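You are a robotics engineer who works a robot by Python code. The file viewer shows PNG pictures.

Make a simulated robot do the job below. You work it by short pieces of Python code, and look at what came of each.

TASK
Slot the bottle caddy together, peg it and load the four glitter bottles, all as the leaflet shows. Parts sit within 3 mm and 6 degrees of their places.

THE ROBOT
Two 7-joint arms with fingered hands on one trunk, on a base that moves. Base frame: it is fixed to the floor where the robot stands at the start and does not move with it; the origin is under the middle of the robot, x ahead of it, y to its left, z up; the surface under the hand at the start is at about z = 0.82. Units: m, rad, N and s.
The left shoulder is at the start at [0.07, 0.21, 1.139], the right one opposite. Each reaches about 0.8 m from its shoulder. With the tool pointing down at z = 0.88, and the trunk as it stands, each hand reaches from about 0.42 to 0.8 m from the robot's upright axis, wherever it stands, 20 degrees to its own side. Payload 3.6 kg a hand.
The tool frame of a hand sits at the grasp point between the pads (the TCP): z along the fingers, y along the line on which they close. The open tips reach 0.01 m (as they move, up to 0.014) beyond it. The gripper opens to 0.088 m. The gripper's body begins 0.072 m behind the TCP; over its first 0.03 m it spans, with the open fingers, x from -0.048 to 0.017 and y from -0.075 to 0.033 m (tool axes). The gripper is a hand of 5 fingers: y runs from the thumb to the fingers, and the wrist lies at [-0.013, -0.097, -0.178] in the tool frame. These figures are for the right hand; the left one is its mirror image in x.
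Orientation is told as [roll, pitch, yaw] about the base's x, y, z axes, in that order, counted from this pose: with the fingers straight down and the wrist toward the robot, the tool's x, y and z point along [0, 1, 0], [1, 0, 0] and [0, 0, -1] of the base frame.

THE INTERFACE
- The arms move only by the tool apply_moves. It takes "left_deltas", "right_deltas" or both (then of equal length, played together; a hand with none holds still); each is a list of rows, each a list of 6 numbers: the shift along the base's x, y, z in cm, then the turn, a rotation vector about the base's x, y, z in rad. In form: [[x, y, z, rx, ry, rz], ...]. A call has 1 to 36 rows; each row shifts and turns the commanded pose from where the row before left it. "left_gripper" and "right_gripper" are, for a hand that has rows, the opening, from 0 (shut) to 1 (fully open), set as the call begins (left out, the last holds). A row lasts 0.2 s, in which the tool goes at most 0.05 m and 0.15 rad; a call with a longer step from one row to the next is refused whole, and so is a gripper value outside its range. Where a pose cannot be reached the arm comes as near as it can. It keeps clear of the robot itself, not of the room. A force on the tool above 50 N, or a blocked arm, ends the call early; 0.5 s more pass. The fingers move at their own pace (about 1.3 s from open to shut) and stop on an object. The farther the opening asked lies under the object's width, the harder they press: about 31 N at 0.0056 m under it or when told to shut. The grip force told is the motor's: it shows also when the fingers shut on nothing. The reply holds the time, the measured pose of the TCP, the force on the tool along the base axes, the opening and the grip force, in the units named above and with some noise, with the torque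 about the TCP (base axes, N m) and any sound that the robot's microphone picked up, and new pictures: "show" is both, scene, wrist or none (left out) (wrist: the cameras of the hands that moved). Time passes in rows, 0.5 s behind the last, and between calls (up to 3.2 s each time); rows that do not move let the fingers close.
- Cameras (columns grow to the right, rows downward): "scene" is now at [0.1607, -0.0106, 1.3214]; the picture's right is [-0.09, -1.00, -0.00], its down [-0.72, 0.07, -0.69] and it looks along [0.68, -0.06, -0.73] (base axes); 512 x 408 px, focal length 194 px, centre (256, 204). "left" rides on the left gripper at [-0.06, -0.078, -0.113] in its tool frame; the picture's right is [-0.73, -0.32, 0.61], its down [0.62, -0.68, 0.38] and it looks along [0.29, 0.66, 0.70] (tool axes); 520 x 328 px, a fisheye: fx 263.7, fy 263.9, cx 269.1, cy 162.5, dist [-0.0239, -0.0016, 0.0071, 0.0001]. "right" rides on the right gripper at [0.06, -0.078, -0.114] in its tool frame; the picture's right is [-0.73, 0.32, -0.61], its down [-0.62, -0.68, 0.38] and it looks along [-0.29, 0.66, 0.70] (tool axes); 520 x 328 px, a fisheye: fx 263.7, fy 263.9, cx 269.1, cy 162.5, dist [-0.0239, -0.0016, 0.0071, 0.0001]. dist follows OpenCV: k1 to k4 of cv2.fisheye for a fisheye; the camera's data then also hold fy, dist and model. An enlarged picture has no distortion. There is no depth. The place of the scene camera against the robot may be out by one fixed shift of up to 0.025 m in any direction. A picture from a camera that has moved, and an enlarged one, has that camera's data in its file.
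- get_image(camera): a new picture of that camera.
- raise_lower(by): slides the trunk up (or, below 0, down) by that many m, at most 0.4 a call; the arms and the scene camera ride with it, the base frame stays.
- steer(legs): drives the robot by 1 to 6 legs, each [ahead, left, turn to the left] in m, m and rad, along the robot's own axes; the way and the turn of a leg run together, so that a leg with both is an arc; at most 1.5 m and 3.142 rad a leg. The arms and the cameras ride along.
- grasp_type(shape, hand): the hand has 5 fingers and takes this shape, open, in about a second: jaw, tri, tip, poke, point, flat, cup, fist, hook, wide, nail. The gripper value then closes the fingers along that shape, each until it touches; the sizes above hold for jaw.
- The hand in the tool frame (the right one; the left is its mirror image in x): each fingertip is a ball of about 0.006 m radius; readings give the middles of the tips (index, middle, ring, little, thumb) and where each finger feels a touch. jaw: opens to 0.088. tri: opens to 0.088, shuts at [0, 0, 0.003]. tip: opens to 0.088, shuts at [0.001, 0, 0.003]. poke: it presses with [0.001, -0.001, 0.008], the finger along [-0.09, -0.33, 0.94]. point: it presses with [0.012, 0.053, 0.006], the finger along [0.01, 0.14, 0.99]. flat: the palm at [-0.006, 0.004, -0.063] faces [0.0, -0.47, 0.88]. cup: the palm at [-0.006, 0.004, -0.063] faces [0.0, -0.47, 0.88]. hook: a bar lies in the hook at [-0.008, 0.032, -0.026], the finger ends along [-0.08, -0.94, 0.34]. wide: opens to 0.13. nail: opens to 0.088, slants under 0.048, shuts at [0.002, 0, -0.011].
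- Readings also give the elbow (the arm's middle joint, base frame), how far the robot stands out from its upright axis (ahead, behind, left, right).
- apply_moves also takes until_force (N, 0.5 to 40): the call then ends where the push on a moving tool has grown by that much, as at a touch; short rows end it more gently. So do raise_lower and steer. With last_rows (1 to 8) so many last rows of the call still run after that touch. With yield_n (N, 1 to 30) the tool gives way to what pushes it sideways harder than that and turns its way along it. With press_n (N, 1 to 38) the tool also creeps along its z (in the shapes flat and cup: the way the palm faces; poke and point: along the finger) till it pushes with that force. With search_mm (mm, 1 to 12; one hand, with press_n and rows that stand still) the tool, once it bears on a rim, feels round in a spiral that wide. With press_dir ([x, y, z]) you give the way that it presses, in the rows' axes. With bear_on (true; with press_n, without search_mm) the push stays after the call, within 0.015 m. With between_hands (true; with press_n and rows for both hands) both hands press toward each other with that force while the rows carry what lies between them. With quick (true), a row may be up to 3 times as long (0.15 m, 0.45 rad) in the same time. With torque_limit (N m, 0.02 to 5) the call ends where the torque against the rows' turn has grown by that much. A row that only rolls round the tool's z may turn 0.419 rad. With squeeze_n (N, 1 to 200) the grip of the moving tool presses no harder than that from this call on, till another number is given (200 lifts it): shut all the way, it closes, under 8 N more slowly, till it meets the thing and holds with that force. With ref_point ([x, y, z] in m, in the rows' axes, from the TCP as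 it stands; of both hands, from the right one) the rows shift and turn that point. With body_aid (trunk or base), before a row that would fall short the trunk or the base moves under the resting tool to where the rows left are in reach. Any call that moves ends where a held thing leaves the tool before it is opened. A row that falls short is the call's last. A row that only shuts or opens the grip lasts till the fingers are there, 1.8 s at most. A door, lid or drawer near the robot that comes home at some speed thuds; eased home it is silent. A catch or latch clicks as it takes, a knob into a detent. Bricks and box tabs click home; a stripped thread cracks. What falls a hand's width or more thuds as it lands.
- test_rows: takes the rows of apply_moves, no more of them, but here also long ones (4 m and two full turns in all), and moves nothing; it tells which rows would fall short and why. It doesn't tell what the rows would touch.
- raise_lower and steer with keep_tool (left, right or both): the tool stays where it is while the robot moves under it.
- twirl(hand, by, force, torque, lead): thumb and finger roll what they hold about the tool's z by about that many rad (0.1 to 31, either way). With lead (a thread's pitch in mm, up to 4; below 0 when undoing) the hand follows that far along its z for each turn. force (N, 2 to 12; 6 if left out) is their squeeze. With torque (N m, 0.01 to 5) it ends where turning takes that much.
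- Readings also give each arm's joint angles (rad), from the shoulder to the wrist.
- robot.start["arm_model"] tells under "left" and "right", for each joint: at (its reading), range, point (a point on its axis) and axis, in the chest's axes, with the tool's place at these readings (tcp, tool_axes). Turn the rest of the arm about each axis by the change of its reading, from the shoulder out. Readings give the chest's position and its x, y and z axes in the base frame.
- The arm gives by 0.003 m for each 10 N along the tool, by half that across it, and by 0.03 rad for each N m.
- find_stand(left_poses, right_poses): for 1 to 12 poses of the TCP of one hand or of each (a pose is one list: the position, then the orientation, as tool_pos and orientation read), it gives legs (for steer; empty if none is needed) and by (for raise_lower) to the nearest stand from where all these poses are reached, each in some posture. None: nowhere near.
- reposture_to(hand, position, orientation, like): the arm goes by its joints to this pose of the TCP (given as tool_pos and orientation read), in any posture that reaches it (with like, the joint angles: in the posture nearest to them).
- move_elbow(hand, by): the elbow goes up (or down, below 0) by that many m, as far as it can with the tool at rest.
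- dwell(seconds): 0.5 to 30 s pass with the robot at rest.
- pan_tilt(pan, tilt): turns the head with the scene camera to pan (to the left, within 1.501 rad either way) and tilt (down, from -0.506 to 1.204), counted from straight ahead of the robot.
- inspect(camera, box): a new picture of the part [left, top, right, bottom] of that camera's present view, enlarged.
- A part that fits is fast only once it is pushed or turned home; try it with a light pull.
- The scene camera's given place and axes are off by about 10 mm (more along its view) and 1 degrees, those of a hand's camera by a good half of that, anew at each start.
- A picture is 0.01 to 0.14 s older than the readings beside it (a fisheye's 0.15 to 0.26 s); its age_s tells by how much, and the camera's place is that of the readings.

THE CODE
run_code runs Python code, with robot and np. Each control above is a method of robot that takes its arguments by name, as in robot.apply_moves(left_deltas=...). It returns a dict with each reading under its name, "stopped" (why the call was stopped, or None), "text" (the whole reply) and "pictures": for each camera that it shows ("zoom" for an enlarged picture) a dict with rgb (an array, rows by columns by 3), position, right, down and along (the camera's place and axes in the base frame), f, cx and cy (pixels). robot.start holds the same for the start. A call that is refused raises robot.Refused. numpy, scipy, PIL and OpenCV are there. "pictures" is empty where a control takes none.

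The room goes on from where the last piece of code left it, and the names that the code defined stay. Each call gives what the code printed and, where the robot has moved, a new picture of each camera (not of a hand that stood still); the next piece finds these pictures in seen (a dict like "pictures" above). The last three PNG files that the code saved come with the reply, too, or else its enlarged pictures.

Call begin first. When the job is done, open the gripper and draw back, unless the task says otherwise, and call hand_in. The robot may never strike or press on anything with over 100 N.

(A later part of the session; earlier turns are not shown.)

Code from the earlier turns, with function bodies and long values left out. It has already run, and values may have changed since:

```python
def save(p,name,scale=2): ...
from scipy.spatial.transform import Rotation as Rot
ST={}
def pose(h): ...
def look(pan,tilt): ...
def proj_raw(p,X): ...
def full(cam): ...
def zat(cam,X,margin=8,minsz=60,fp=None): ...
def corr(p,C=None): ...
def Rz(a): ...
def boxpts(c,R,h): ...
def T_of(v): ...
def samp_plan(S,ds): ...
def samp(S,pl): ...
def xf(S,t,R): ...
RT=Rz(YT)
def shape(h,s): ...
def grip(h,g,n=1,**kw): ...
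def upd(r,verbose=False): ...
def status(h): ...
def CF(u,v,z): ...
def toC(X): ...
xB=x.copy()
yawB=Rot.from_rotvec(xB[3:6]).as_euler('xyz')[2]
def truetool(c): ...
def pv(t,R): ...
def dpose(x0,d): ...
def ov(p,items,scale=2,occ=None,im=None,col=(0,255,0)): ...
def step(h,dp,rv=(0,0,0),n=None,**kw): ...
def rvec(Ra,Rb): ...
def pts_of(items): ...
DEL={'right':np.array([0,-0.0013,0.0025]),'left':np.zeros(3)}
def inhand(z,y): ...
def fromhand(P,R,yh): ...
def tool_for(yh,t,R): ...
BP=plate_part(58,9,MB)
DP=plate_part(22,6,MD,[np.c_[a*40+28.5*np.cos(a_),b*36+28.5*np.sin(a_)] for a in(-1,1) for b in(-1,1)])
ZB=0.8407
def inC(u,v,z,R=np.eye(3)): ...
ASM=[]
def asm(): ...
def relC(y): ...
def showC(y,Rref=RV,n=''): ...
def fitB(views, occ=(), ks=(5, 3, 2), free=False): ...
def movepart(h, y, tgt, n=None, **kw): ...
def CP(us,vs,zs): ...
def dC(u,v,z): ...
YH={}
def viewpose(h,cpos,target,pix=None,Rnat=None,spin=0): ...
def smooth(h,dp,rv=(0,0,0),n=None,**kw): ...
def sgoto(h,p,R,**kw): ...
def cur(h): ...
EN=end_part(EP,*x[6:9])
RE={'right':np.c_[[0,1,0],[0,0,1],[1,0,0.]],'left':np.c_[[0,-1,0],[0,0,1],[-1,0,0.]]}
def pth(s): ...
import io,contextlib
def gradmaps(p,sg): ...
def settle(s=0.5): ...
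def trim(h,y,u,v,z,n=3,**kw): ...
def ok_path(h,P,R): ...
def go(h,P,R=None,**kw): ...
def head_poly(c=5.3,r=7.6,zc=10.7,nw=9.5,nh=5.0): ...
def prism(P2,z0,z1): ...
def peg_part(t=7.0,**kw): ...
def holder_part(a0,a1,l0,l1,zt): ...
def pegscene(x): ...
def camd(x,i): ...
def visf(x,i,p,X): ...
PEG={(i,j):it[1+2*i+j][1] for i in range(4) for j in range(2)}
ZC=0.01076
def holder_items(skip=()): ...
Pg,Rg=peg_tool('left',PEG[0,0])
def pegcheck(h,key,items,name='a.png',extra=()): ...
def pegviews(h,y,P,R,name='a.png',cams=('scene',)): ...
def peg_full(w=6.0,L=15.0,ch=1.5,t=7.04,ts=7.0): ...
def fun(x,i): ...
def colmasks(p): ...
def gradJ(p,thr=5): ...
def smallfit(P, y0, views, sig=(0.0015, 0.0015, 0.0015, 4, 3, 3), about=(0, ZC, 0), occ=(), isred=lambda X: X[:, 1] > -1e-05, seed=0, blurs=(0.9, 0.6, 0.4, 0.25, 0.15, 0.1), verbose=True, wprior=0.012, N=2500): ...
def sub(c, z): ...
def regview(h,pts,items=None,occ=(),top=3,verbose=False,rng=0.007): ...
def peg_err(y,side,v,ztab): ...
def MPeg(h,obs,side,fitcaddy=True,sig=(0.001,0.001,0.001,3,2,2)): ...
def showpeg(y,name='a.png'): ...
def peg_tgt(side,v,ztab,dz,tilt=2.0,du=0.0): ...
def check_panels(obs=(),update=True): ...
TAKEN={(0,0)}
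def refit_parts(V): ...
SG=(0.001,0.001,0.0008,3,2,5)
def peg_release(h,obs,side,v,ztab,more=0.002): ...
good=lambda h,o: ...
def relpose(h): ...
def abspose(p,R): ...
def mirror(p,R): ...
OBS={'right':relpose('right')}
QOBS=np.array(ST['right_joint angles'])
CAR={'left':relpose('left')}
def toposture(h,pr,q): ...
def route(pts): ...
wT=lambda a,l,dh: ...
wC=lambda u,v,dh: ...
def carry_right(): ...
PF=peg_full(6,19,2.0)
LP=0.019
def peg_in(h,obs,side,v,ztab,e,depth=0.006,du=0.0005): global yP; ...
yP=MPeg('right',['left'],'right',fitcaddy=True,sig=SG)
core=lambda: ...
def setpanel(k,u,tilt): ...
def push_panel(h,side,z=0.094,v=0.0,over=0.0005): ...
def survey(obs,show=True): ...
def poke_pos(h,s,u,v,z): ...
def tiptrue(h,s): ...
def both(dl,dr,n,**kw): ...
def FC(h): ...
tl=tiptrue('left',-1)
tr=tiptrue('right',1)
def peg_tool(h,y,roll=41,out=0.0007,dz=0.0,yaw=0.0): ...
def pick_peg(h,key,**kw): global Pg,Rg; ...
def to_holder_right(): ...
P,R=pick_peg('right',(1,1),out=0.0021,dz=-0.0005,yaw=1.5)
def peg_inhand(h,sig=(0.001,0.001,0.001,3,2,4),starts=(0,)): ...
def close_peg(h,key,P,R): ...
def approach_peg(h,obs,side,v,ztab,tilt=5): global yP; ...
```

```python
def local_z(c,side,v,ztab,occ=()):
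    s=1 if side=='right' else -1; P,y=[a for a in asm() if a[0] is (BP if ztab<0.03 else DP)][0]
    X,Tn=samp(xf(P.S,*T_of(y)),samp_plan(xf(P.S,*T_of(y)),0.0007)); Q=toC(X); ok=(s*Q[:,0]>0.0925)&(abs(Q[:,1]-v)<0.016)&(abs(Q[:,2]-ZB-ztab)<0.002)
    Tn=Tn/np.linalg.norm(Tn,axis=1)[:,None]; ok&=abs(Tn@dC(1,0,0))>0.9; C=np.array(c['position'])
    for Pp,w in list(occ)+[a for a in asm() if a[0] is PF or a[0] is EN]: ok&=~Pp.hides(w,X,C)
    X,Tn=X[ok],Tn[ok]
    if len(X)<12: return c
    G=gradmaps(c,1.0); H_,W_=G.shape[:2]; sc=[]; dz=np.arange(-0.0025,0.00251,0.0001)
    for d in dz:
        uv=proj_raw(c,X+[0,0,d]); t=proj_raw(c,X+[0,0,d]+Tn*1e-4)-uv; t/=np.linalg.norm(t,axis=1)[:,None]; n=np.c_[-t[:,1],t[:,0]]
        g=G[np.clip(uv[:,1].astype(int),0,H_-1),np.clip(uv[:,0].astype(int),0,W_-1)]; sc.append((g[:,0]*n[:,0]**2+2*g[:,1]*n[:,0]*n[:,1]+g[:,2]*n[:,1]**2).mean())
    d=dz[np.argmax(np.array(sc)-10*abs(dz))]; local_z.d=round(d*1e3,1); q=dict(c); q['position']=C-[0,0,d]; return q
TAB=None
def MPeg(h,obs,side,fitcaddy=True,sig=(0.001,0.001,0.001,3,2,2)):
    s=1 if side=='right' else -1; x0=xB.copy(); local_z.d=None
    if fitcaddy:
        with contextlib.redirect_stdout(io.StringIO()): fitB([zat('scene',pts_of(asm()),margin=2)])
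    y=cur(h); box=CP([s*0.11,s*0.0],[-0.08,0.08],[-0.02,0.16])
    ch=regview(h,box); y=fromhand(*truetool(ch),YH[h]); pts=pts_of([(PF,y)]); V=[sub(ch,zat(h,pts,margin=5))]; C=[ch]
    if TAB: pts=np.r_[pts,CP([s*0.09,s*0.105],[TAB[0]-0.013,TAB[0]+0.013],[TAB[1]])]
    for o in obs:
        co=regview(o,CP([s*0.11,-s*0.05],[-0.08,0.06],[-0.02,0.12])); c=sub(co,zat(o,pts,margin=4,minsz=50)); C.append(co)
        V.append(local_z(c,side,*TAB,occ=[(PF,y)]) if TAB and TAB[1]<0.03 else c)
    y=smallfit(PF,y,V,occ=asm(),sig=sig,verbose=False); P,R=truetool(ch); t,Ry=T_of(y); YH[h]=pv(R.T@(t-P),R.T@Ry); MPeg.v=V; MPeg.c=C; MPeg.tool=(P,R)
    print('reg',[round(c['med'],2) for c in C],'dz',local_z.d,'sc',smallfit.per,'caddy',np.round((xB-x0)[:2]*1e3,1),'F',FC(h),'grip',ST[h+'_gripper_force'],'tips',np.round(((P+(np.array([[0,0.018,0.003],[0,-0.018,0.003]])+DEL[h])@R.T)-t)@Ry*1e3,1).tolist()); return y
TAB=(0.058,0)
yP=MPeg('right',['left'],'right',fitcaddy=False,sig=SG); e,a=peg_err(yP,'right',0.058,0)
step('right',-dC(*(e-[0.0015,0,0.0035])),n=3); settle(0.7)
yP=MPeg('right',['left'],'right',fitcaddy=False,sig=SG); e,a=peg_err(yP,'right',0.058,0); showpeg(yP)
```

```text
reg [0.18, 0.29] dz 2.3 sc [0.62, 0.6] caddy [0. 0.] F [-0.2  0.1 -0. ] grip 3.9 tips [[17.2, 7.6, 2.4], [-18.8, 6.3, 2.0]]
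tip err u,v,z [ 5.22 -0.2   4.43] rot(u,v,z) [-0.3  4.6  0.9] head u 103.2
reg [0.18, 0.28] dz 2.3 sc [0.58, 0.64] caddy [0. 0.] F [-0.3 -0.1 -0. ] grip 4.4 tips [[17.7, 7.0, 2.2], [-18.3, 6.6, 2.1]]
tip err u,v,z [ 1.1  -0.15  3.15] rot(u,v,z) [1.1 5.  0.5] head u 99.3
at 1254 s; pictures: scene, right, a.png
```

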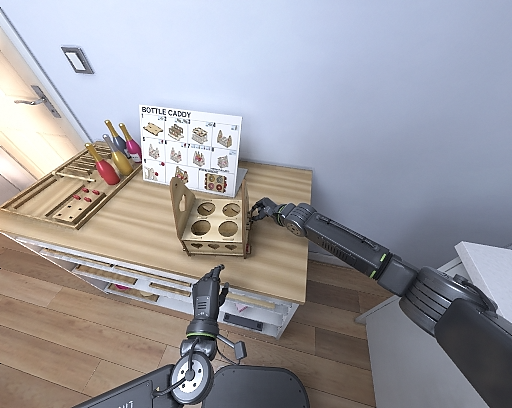

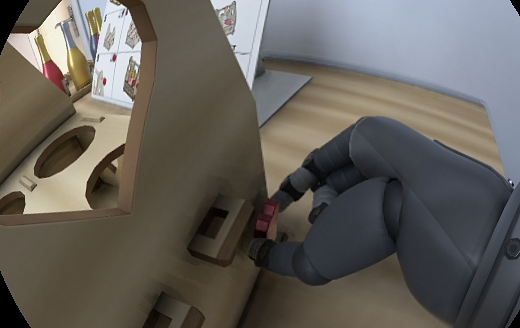

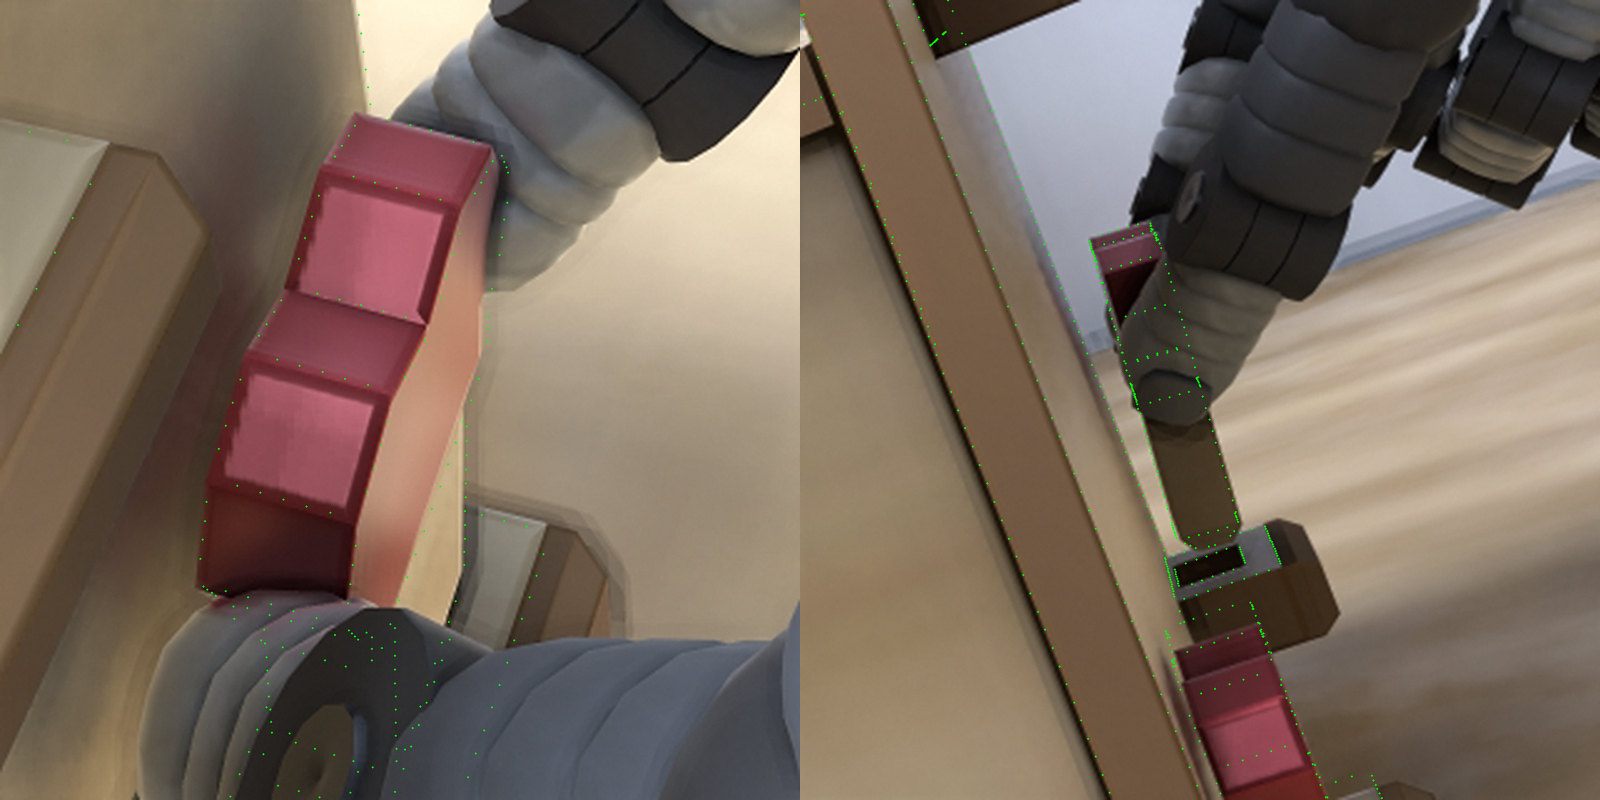

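```python
def peg_in(h,obs,side,v,ztab,e,depth=0.007,du=0.0002):
    global yP
    s=1 if side=='right' else -1; o=np.array([s*du,0,0])
    for k in range(4):
        if abs(e[0]-o[0])<0.0007 and abs(e[1])<0.0008 and e[2]<0.0045: break
        d=e-o-[0,0,0.003]; d[0]*=0.85; step(h,-dC(*d),n=3); settle(0.7)
        yP=MPeg(h,obs,side,fitcaddy=False,sig=SG); e,a=peg_err(yP,side,v,ztab)
        if abs(FC(h)[0])>1.0: showpeg(yP); raise Exception('touching the panel')
    else: showpeg(yP); raise Exception('not centred')
    r=step(h,-dC((e-o)[0]*0.5,e[1]*0.5,0)+[0,0,-0.0015],n=2,until_force=3)
    r=step(h,[0,0,-(e[2]-0.0015+depth)],n=8,until_force=3); print(r['stopped']); settle(0.6)
    yP=MPeg(h,obs,side,fitcaddy=False,sig=SG); e,a=peg_err(yP,side,v,ztab); showpeg(yP,'c.png'); return e,a
def peg_release(h,obs,side,v,ztab,more=0.001,op=0.36):
    s=1 if side=='right' else -1
    if more: step(h,[0,0,-more],n=2,until_force=3)
    grip(h,0.28,n=2); grip(h,op,n=2); settle(0.6)
    step(h,dC(s*0.012,0,0.003),n=4,until_force=3); step(h,dC(s*0.03,0,0.02),n=3); settle(0.7)
    y0=inC(s*0.0954,v,ztab+0.0003,RE[side]); pts=pts_of([(PF,y0)]); V=[]
    for o in [h]+list(obs):
        c=regview(o,CP([s*0.11,-s*0.03],[-0.08,0.08],[-0.02,0.14])); c=sub(c,zat(o,pts,margin=6,minsz=50)); V.append(c if o==h or ztab>0.03 else local_z(c,side,v,ztab,occ=[(PF,y0)]))
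    y=smallfit(PF,y0,V,occ=asm(),sig=(0.0005,0.0015,0.0005,2,1,1)); showC(y,RE[side],'peg'); MPeg.v=V; showpeg(y); return y
e,a=peg_in('right',['left'],'right',0.058,0,e)
if e[2]<-0.0055 and abs(a[1])<9: yq=peg_release('right',['left'],'right',0.058,0)
```

```text
reg [0.18, 0.28] dz 2.3 sc [0.63, 0.63] caddy [0. 0.] F [-0.   0.2 -0.3] grip 3.7 tips [[17.7, 6.9, 2.3], [-18.3, 6.7, 2.1]]
tip err u,v,z [-0.02  0.47  3.57] rot(u,v,z) [1.4 5.1 0.6] head u 98.2
None
reg [0.16, 0.3] dz 2.3 sc [0.58, 0.51] caddy [0. 0.] F [ 0.  -0.2  0.2] grip 4.0 tips [[17.8, 6.7, 1.8], [-18.2, 6.4, 2.2]]
tip err u,v,z [-0.29  0.29 -6.47] rot(u,v,z) [ 1.2  6.9 -0.2] head u 98.9
smallfit d [ 0.29 -0.21 -0.45] [0.5 0.2 0.1] score [0.83, 0.73]
peg uvz [94.85 58.32  0.09] rot(u,v,z) [0.14 0.49 0.21]
at 1265 s; pictures: scene, right, c.png, a.png
```

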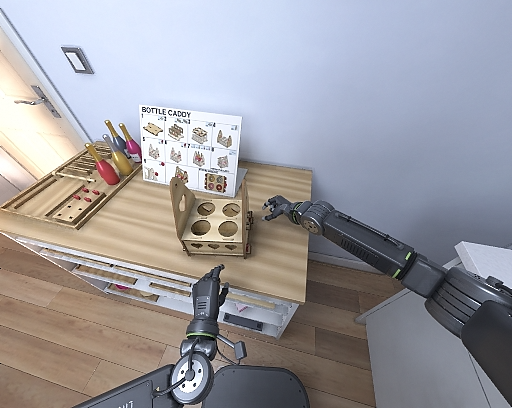

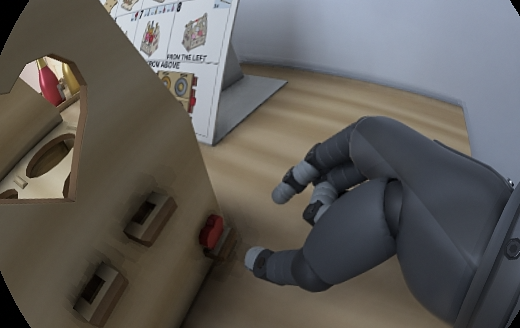

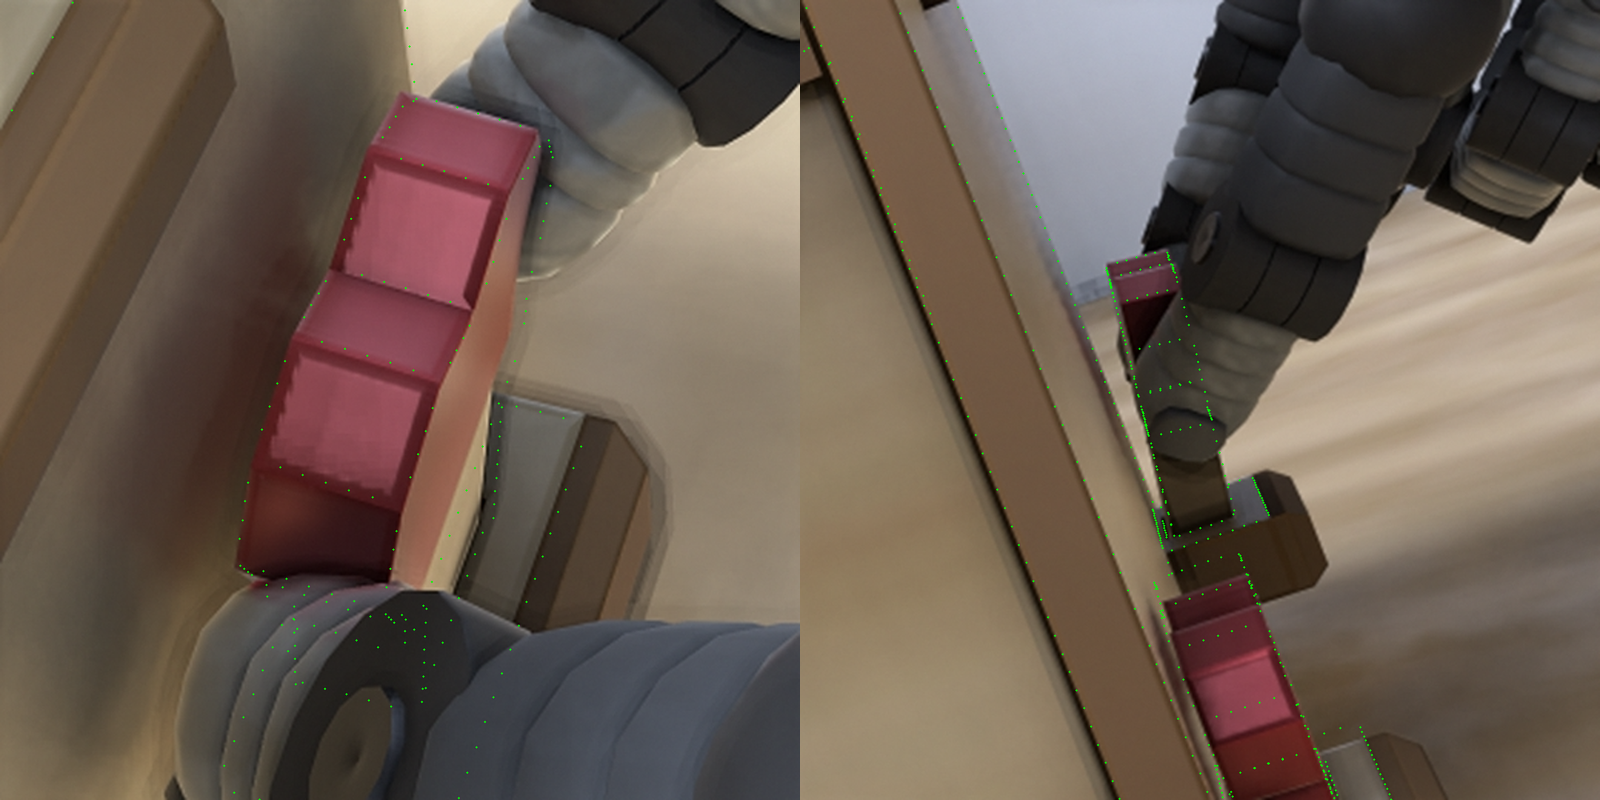

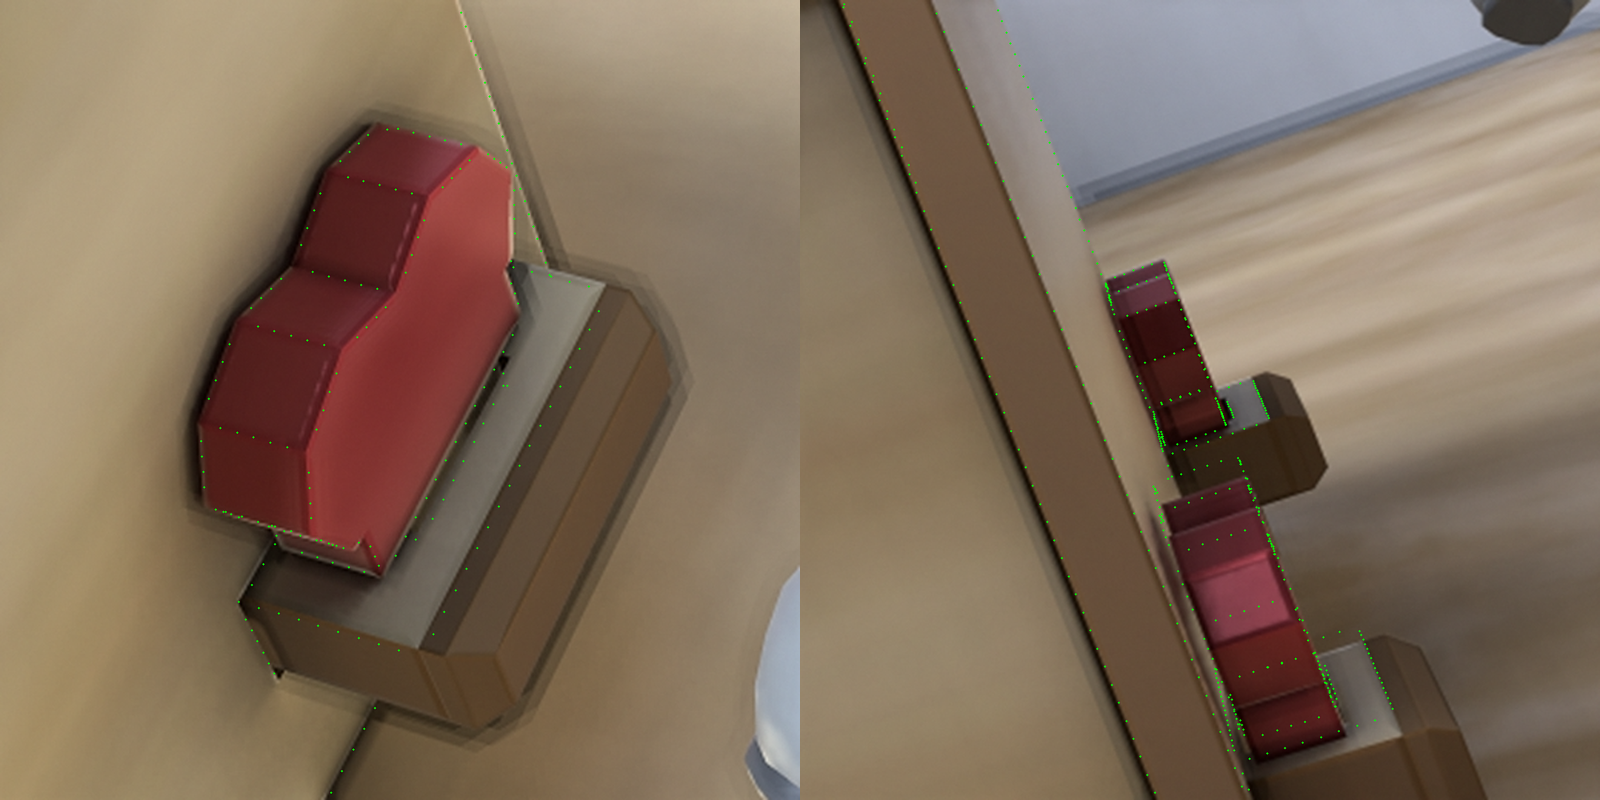

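```python
ASM.append((PF,pv([0.0949,0.058,0.0003],RE['right'])))
def hole(side,v,ztab):
    s=1 if side=='right' else -1
    if ztab<0.03: return np.array([s*0.0956,v,0.0])
    t,R=T_of([r for P,r in ASM if P is DP][0]); q=t+R@[s*0.0956,v,0]; q[2]=0.0765; return q
def peg_err(y,side,v,ztab):
    t,R=T_of(relC(y)); tip=t+R@[0,-LP,0]; e=tip-hole(side,v,ztab); a=np.degrees(rvec(RE[side],R))
    print('tip err u,v,z',np.round(e*1e3,2),'rot(u,v,z)',a.round(1),'head u %.1f'%((t+R@[0,ZC,0])[0]*1e3)); return e,a
def peg_tgt(side,v,ztab,dz,tilt=2.0,du=0.0):
    s=1 if side=='right' else -1; R=Rot.from_rotvec([0,s*np.radians(tilt),0]).as_matrix()@RE[side]
    return inC(*(hole(side,v,ztab)+[s*du,0,dz]+R@[0,LP,0]),R)
ZD=0.0765; print(hole('right',0.022,ZD),hole('left',0.022,ZD))
go('right',*abspose(CAR['right'][0]+[0,-0.1,0],CAR['right'][1]),quiet=True)
Pv,Rv=viewpose('left',CF(0.108,-0.29,0.99),CF(0.1,-0.0,0.93),Rnat=pose('left')[1]); print(toC(Pv)); go('left',Pv,Rv)
route([wC(0.14,-0.64,0)]); to_holder_right(); P,R=pick_peg('right',(2,1),out=0.0021,dz=-0.0005,yaw=1.5)
```

```text
[0.0952 0.0215 0.0765] [-0.096   0.0215  0.0765]
[ 0.0435 -0.155   0.953 ]
left at [ 0.5652 -0.6084  0.9518] [-24.  -43.5  44.6] err mm [ 0.3 -1.7 -1.2] deg 0.15 F [0.2, 0.6, 0.3] q [-0.19, 0.562, -0.923, 2.335, -1.197, -1.183, 1.618]
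med 0.23 err [-2.   0.9 28.2] [-0.14 -0.03 -0.22] tips in peg [[22.9, 36.6, 3.0], [-26.2, 38.5, 5.2]]
med 0.22 err [ 1.2  0.7 13.9] [-0.13 -0.01 -0.22] tips in peg [[23.1, 22.3, -0.2], [-26.1, 24.3, 2.1]]
med 0.19 err [ 0.1 -0.8 -0.3] [ 0.02 -0.03 -0.2 ] tips in peg [[24.6, 8.1, 0.9], [-24.6, 10.2, 3.1]]
at 1288 s; pictures: scene, right, left, a.png
```

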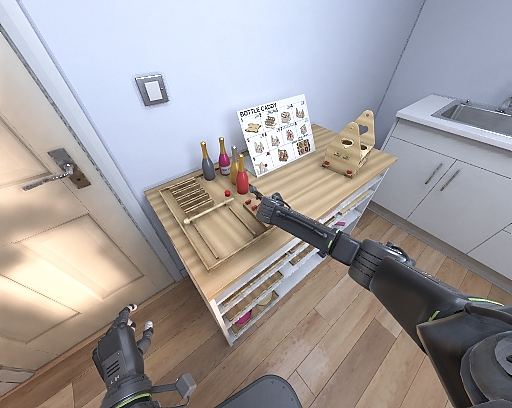

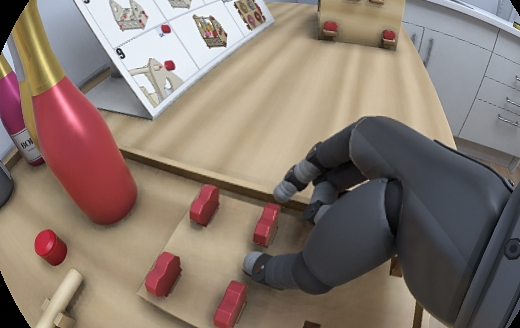

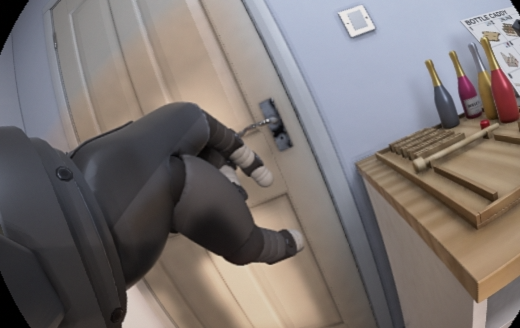

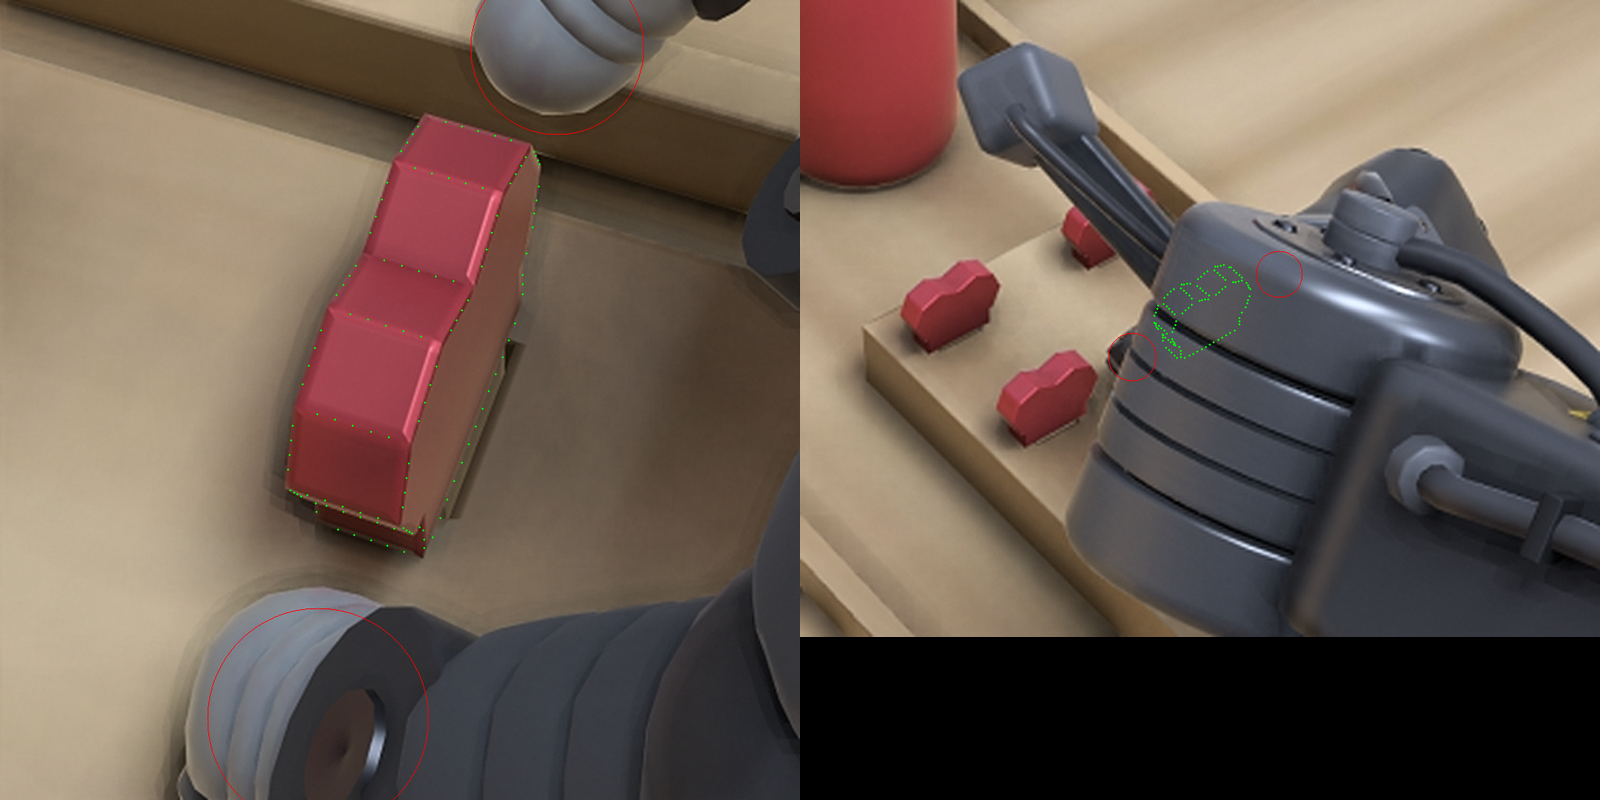

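```python
close_peg('right',(2,1),P,R); carry_right(); peg_inhand('right',starts=(0,0.004))
print(toC(pose('left')[0]),toC(pose('right')[0]),toC(corr(full('left'))['position']))
TAB=(0.022,ZD); e,a=approach_peg('right',['left'],'right',0.022,ZD)
```

```text
right pos [0.6156 0.0112 0.8568] ori [ 41.2  -0.2 -79.8] F [0.05, -0.52, -0.08] T [0.02, -0.03, -0.02] gap 0.0178 grip 2.8 touch [[0.0014, 0.0084, 0.0031], None, None, None, [0.0008, -0.0114, 0.0007]]
score 0.68 balls in peg [[16.4, 2.2, 2.7], [-15.6, 2.7, 2.1]] gap 0.0179 grip 2.5
right err [ 0.5 -0.2  0.3] 0.21 q [0.421, 1.244, -0.935, 2.272, 0.658, -0.48, 1.471]
edge clearance 0.338
base [ 0.2448 -0.8224  0.354 ] asked [ 0.2419 -0.829   0.3541]
score 0.72 balls in peg [[16.4, 1.8, 2.5], [-15.6, 2.6, 2.3]] gap 0.0189 grip 3.3
[ 0.04   -0.1506  0.9527] [ 0.2772 -0.1145  0.9605] [ 0.1033 -0.2866  0.9886]
right err [ 0.1 -0.6  0.3] 0.4 q [0.752, 0.564, -1.038, 1.728, 0.716, -0.691, 1.339]
score 0.69 balls in peg [[16.7, 1.6, 2.8], [-15.2, 3.6, 2.2]] gap 0.0154 grip 3.2
reg [0.26, 0.26] dz None sc [0.69, 0.67] caddy [-0.  0.] F [-0.2 -0.   0. ] grip 3.2 tips [[20.2, 0.8, 1.9], [-15.8, 1.3, 1.6]]
reg [0.28, 0.26] dz None sc [0.68, 0.66] caddy [0. 0.] F [-0.2 -0.   0. ] grip 3.2 tips [[20.3, 0.6, 1.9], [-15.7, 1.2, 1.6]]
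tip err u,v,z [26.51 -1.01 14.46] rot(u,v,z) [-1.   3.1  0.4] head u 123.3
reg [0.3, 0.26] dz None sc [0.66, 0.76] caddy [0. 0.] F [-0.1 -0.3 -0.2] grip 2.8 tips [[20.2, 1.0, 1.9], [-15.8, 0.8, 1.7]]
tip err u,v,z [ 2.71 -0.86  5.94] rot(u,v,z) [-1.3  5.4 -0.1] head u 100.7
at 1316 s; pictures: scene, right, left, b.png, a.png
```

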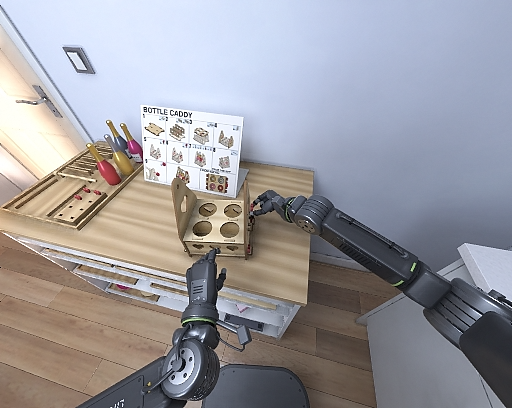

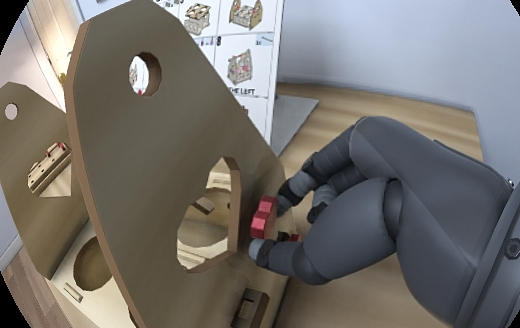

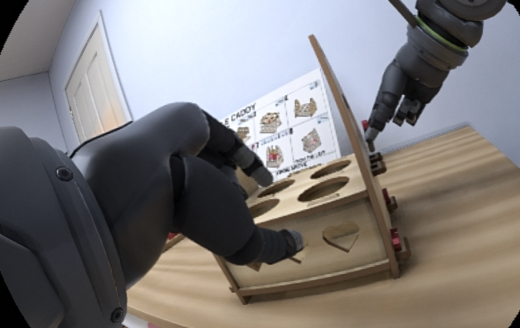

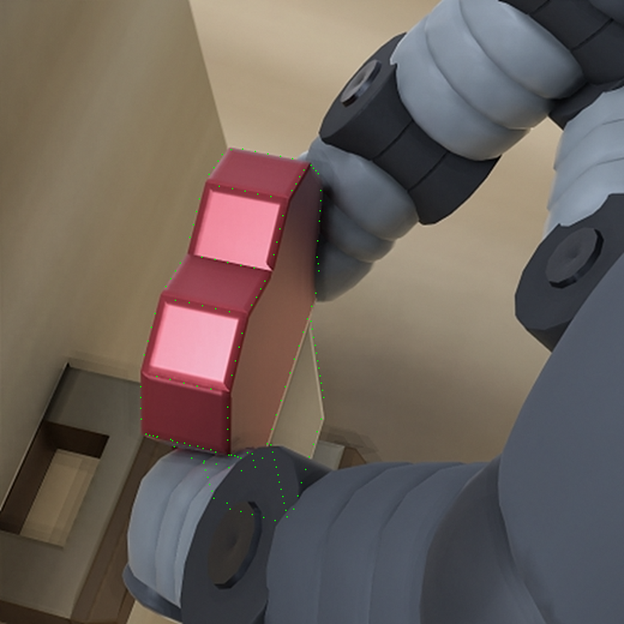

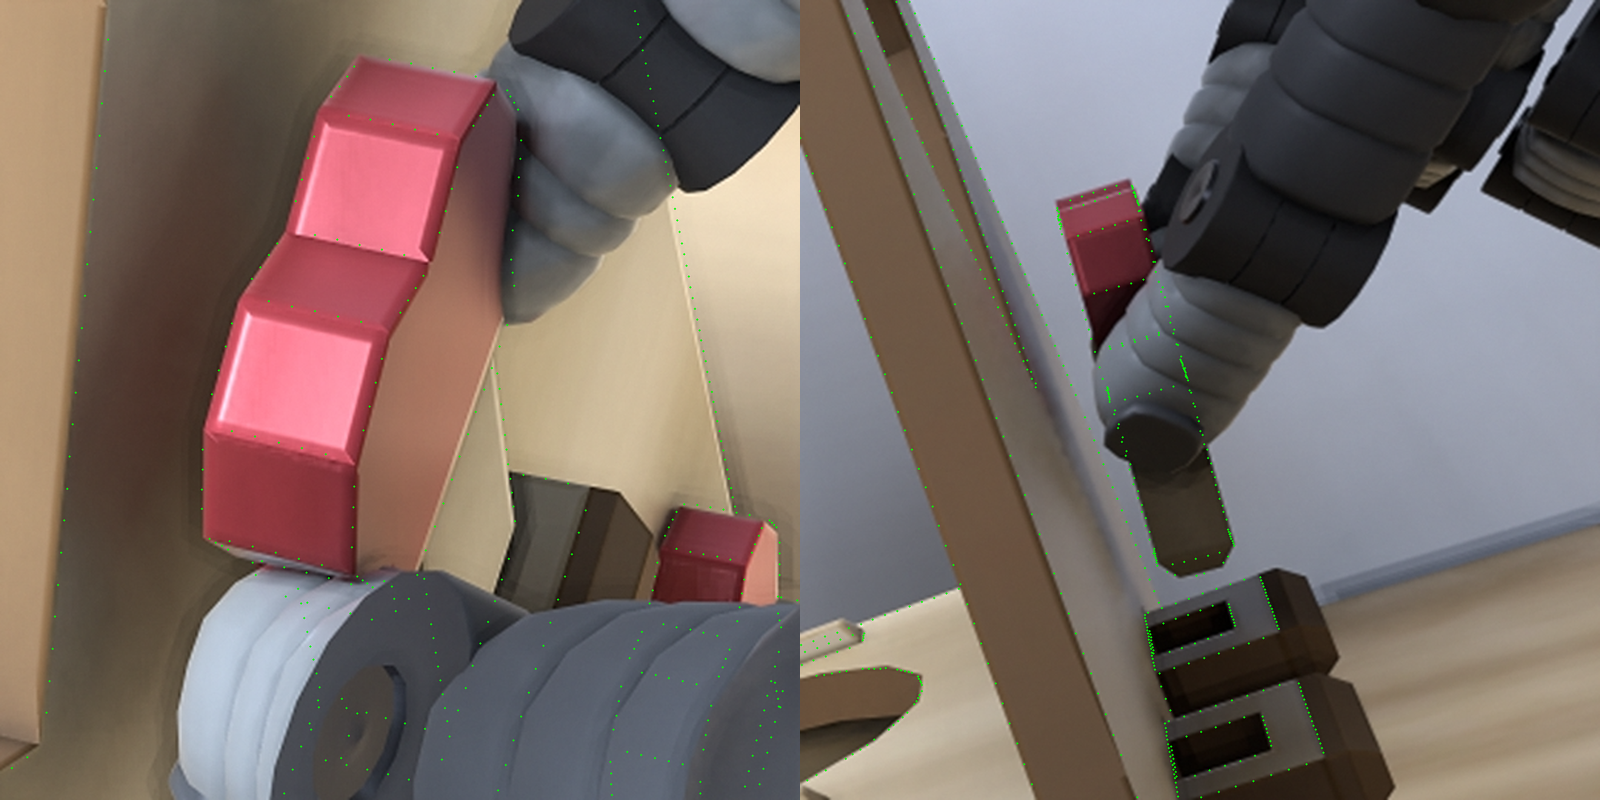

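```python
movepart('right',yP,peg_tgt('right',0.022,ZD,0.004,tilt=8,du=0.0018),n=4); settle(0.7)
yP=MPeg('right',['left'],'right',fitcaddy=False,sig=SG); e,a=peg_err(yP,'right',0.022,ZD)
e,a=peg_in('right',['left'],'right',0.022,ZD,e,depth=0.0062,du=0.0005)
```

```text
reg [0.32, 0.26] dz None sc [0.68, 0.76] caddy [0. 0.] F [0.1 0.  0.5] grip 3.3 tips [[20.4, 0.6, 2.1], [-15.6, 0.5, 1.7]]
tip err u,v,z [2.48 0.01 4.55] rot(u,v,z) [0.  7.8 0.2] head u 101.7
reg [0.31, 0.26] dz None sc [0.69, 0.72] caddy [0. 0.] F [-0.  -0.1 -0. ] grip 3.4 tips [[20.3, 0.9, 2.1], [-15.7, 0.1, 1.9]]
tip err u,v,z [ 0.58 -0.29  3.01] rot(u,v,z) [-1.   7.9 -0. ] head u 99.9
None
reg [0.32, 0.27] dz None sc [0.71, 0.58] caddy [0. 0.] F [-0.4  0.2  0.4] grip 3.3 tips [[20.2, 1.2, 2.2], [-15.8, 0.1, 2.1]]
tip err u,v,z [-1.02 -0.18 -6.53] rot(u,v,z) [-1.5 10.7  0. ] head u 99.7
at 1323 s; pictures: scene, right, c.png
```

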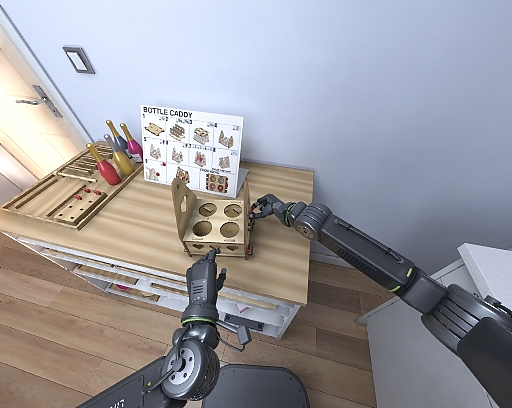

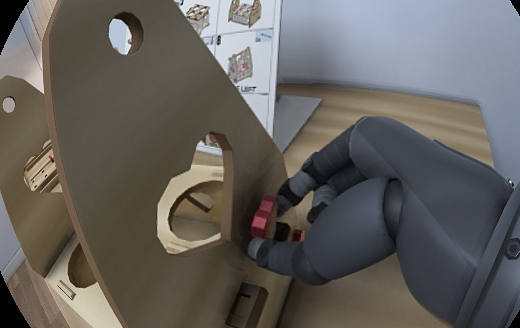

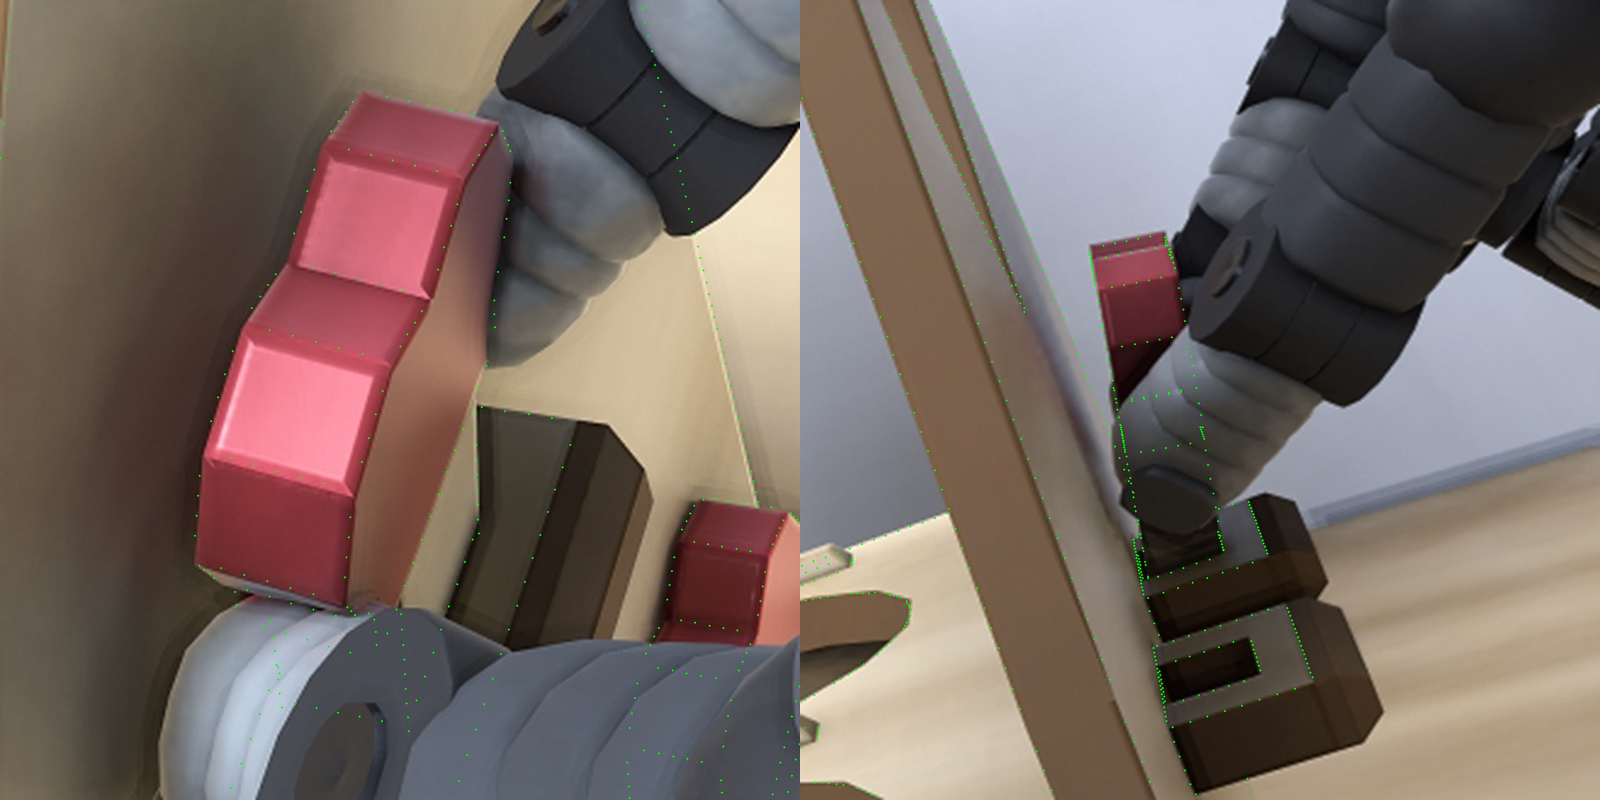

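```python
grip('right',0.22,n=2); yq=peg_release('right',['left'],'right',0.0215,ZD,more=0)
```

```text
smallfit d [ 0.67 -0.32 -0.74] [ 0.6  0.5 -0. ] score [0.82, 0.65]
peg uvz [94.53 22.16 76.48] rot(u,v,z) [-0.03  0.64  0.51]
at 1329 s; pictures: scene, right, a.png
```

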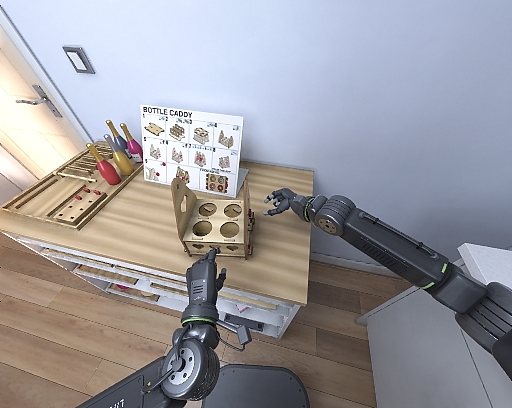

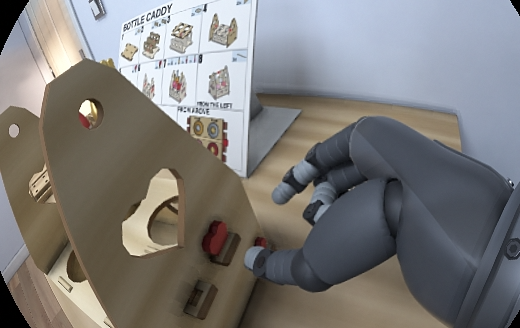

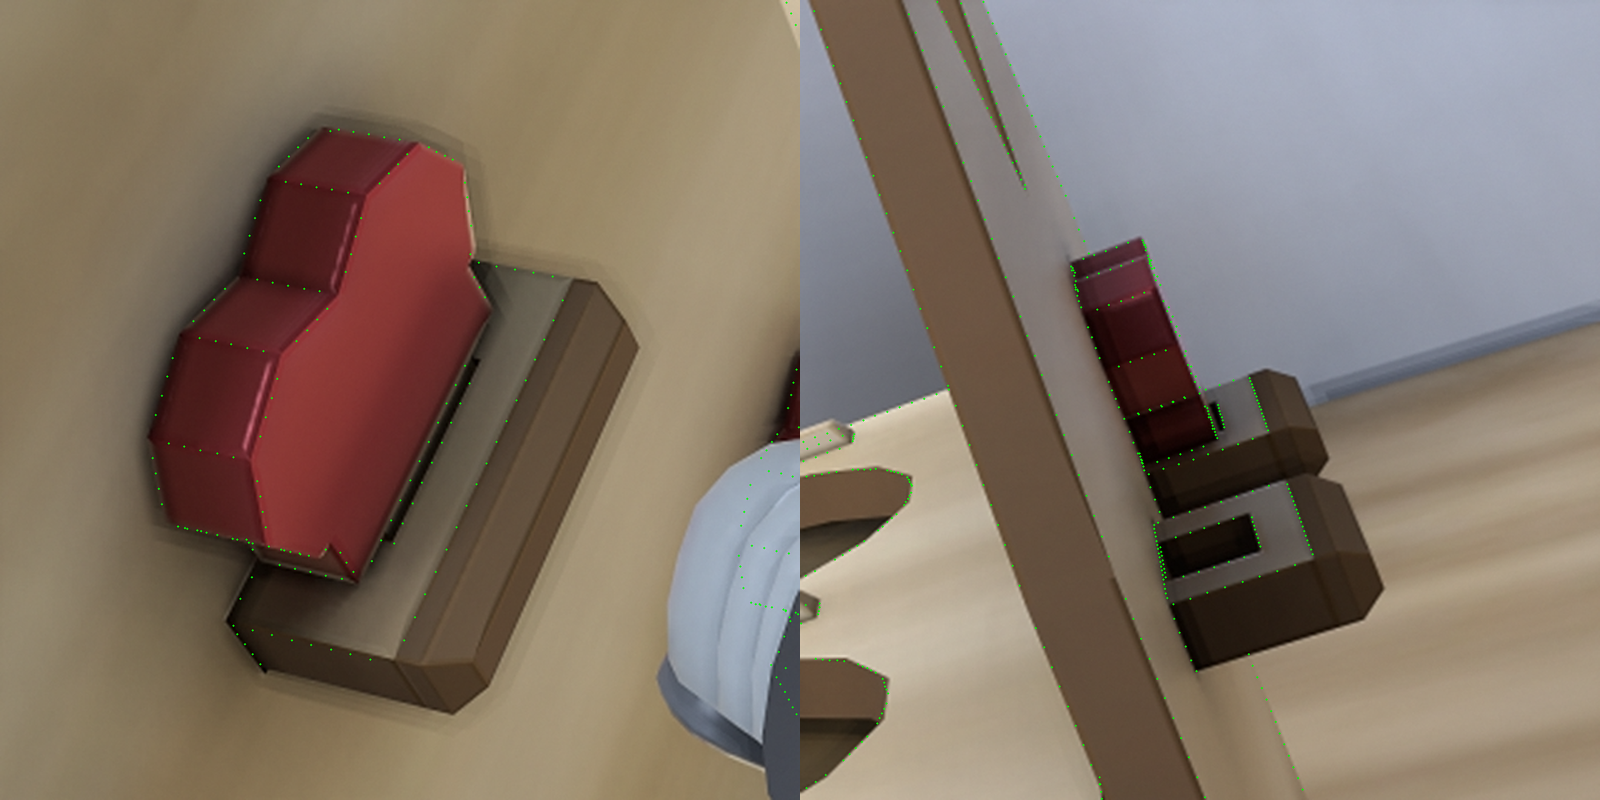

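```python
ASM.append((PF,pv([0.0946,0.022,0.0765],RE['right'])))
go('right',*abspose(CAR['right'][0]+[0,-0.1,0],CAR['right'][1]),quiet=True)
route([wC(0.14,-0.64,0)]); to_holder_right(); P,R=pick_peg('right',(3,1),out=0.0021,dz=0.0,yaw=1.5)
```

```text
med 0.23 err [-0.8  1.5 25.3] [0.2  0.34 0.03] tips in peg [[23.5, 36.2, 1.4], [-26.4, 37.0, 3.5]]
med 0.20 err [ 0.4  0.6 15.1] [-0.17  0.07  0.01] tips in peg [[24.4, 26.1, 0.2], [-25.4, 26.6, 2.3]]
med 0.23 err [-0.9 -0.5 -0.3] [-0.17 -0.04 -0.01] tips in peg [[25.4, 10.8, 1.5], [-24.4, 11.3, 3.6]]
med 0.22 err [-0.1  0.4 -0.2] [-0.12  0.   -0.  ] tips in peg [[24.6, 10.8, 0.7], [-25.3, 11.3, 2.8]]
at 1352 s; pictures: scene, right, left, a.png
```

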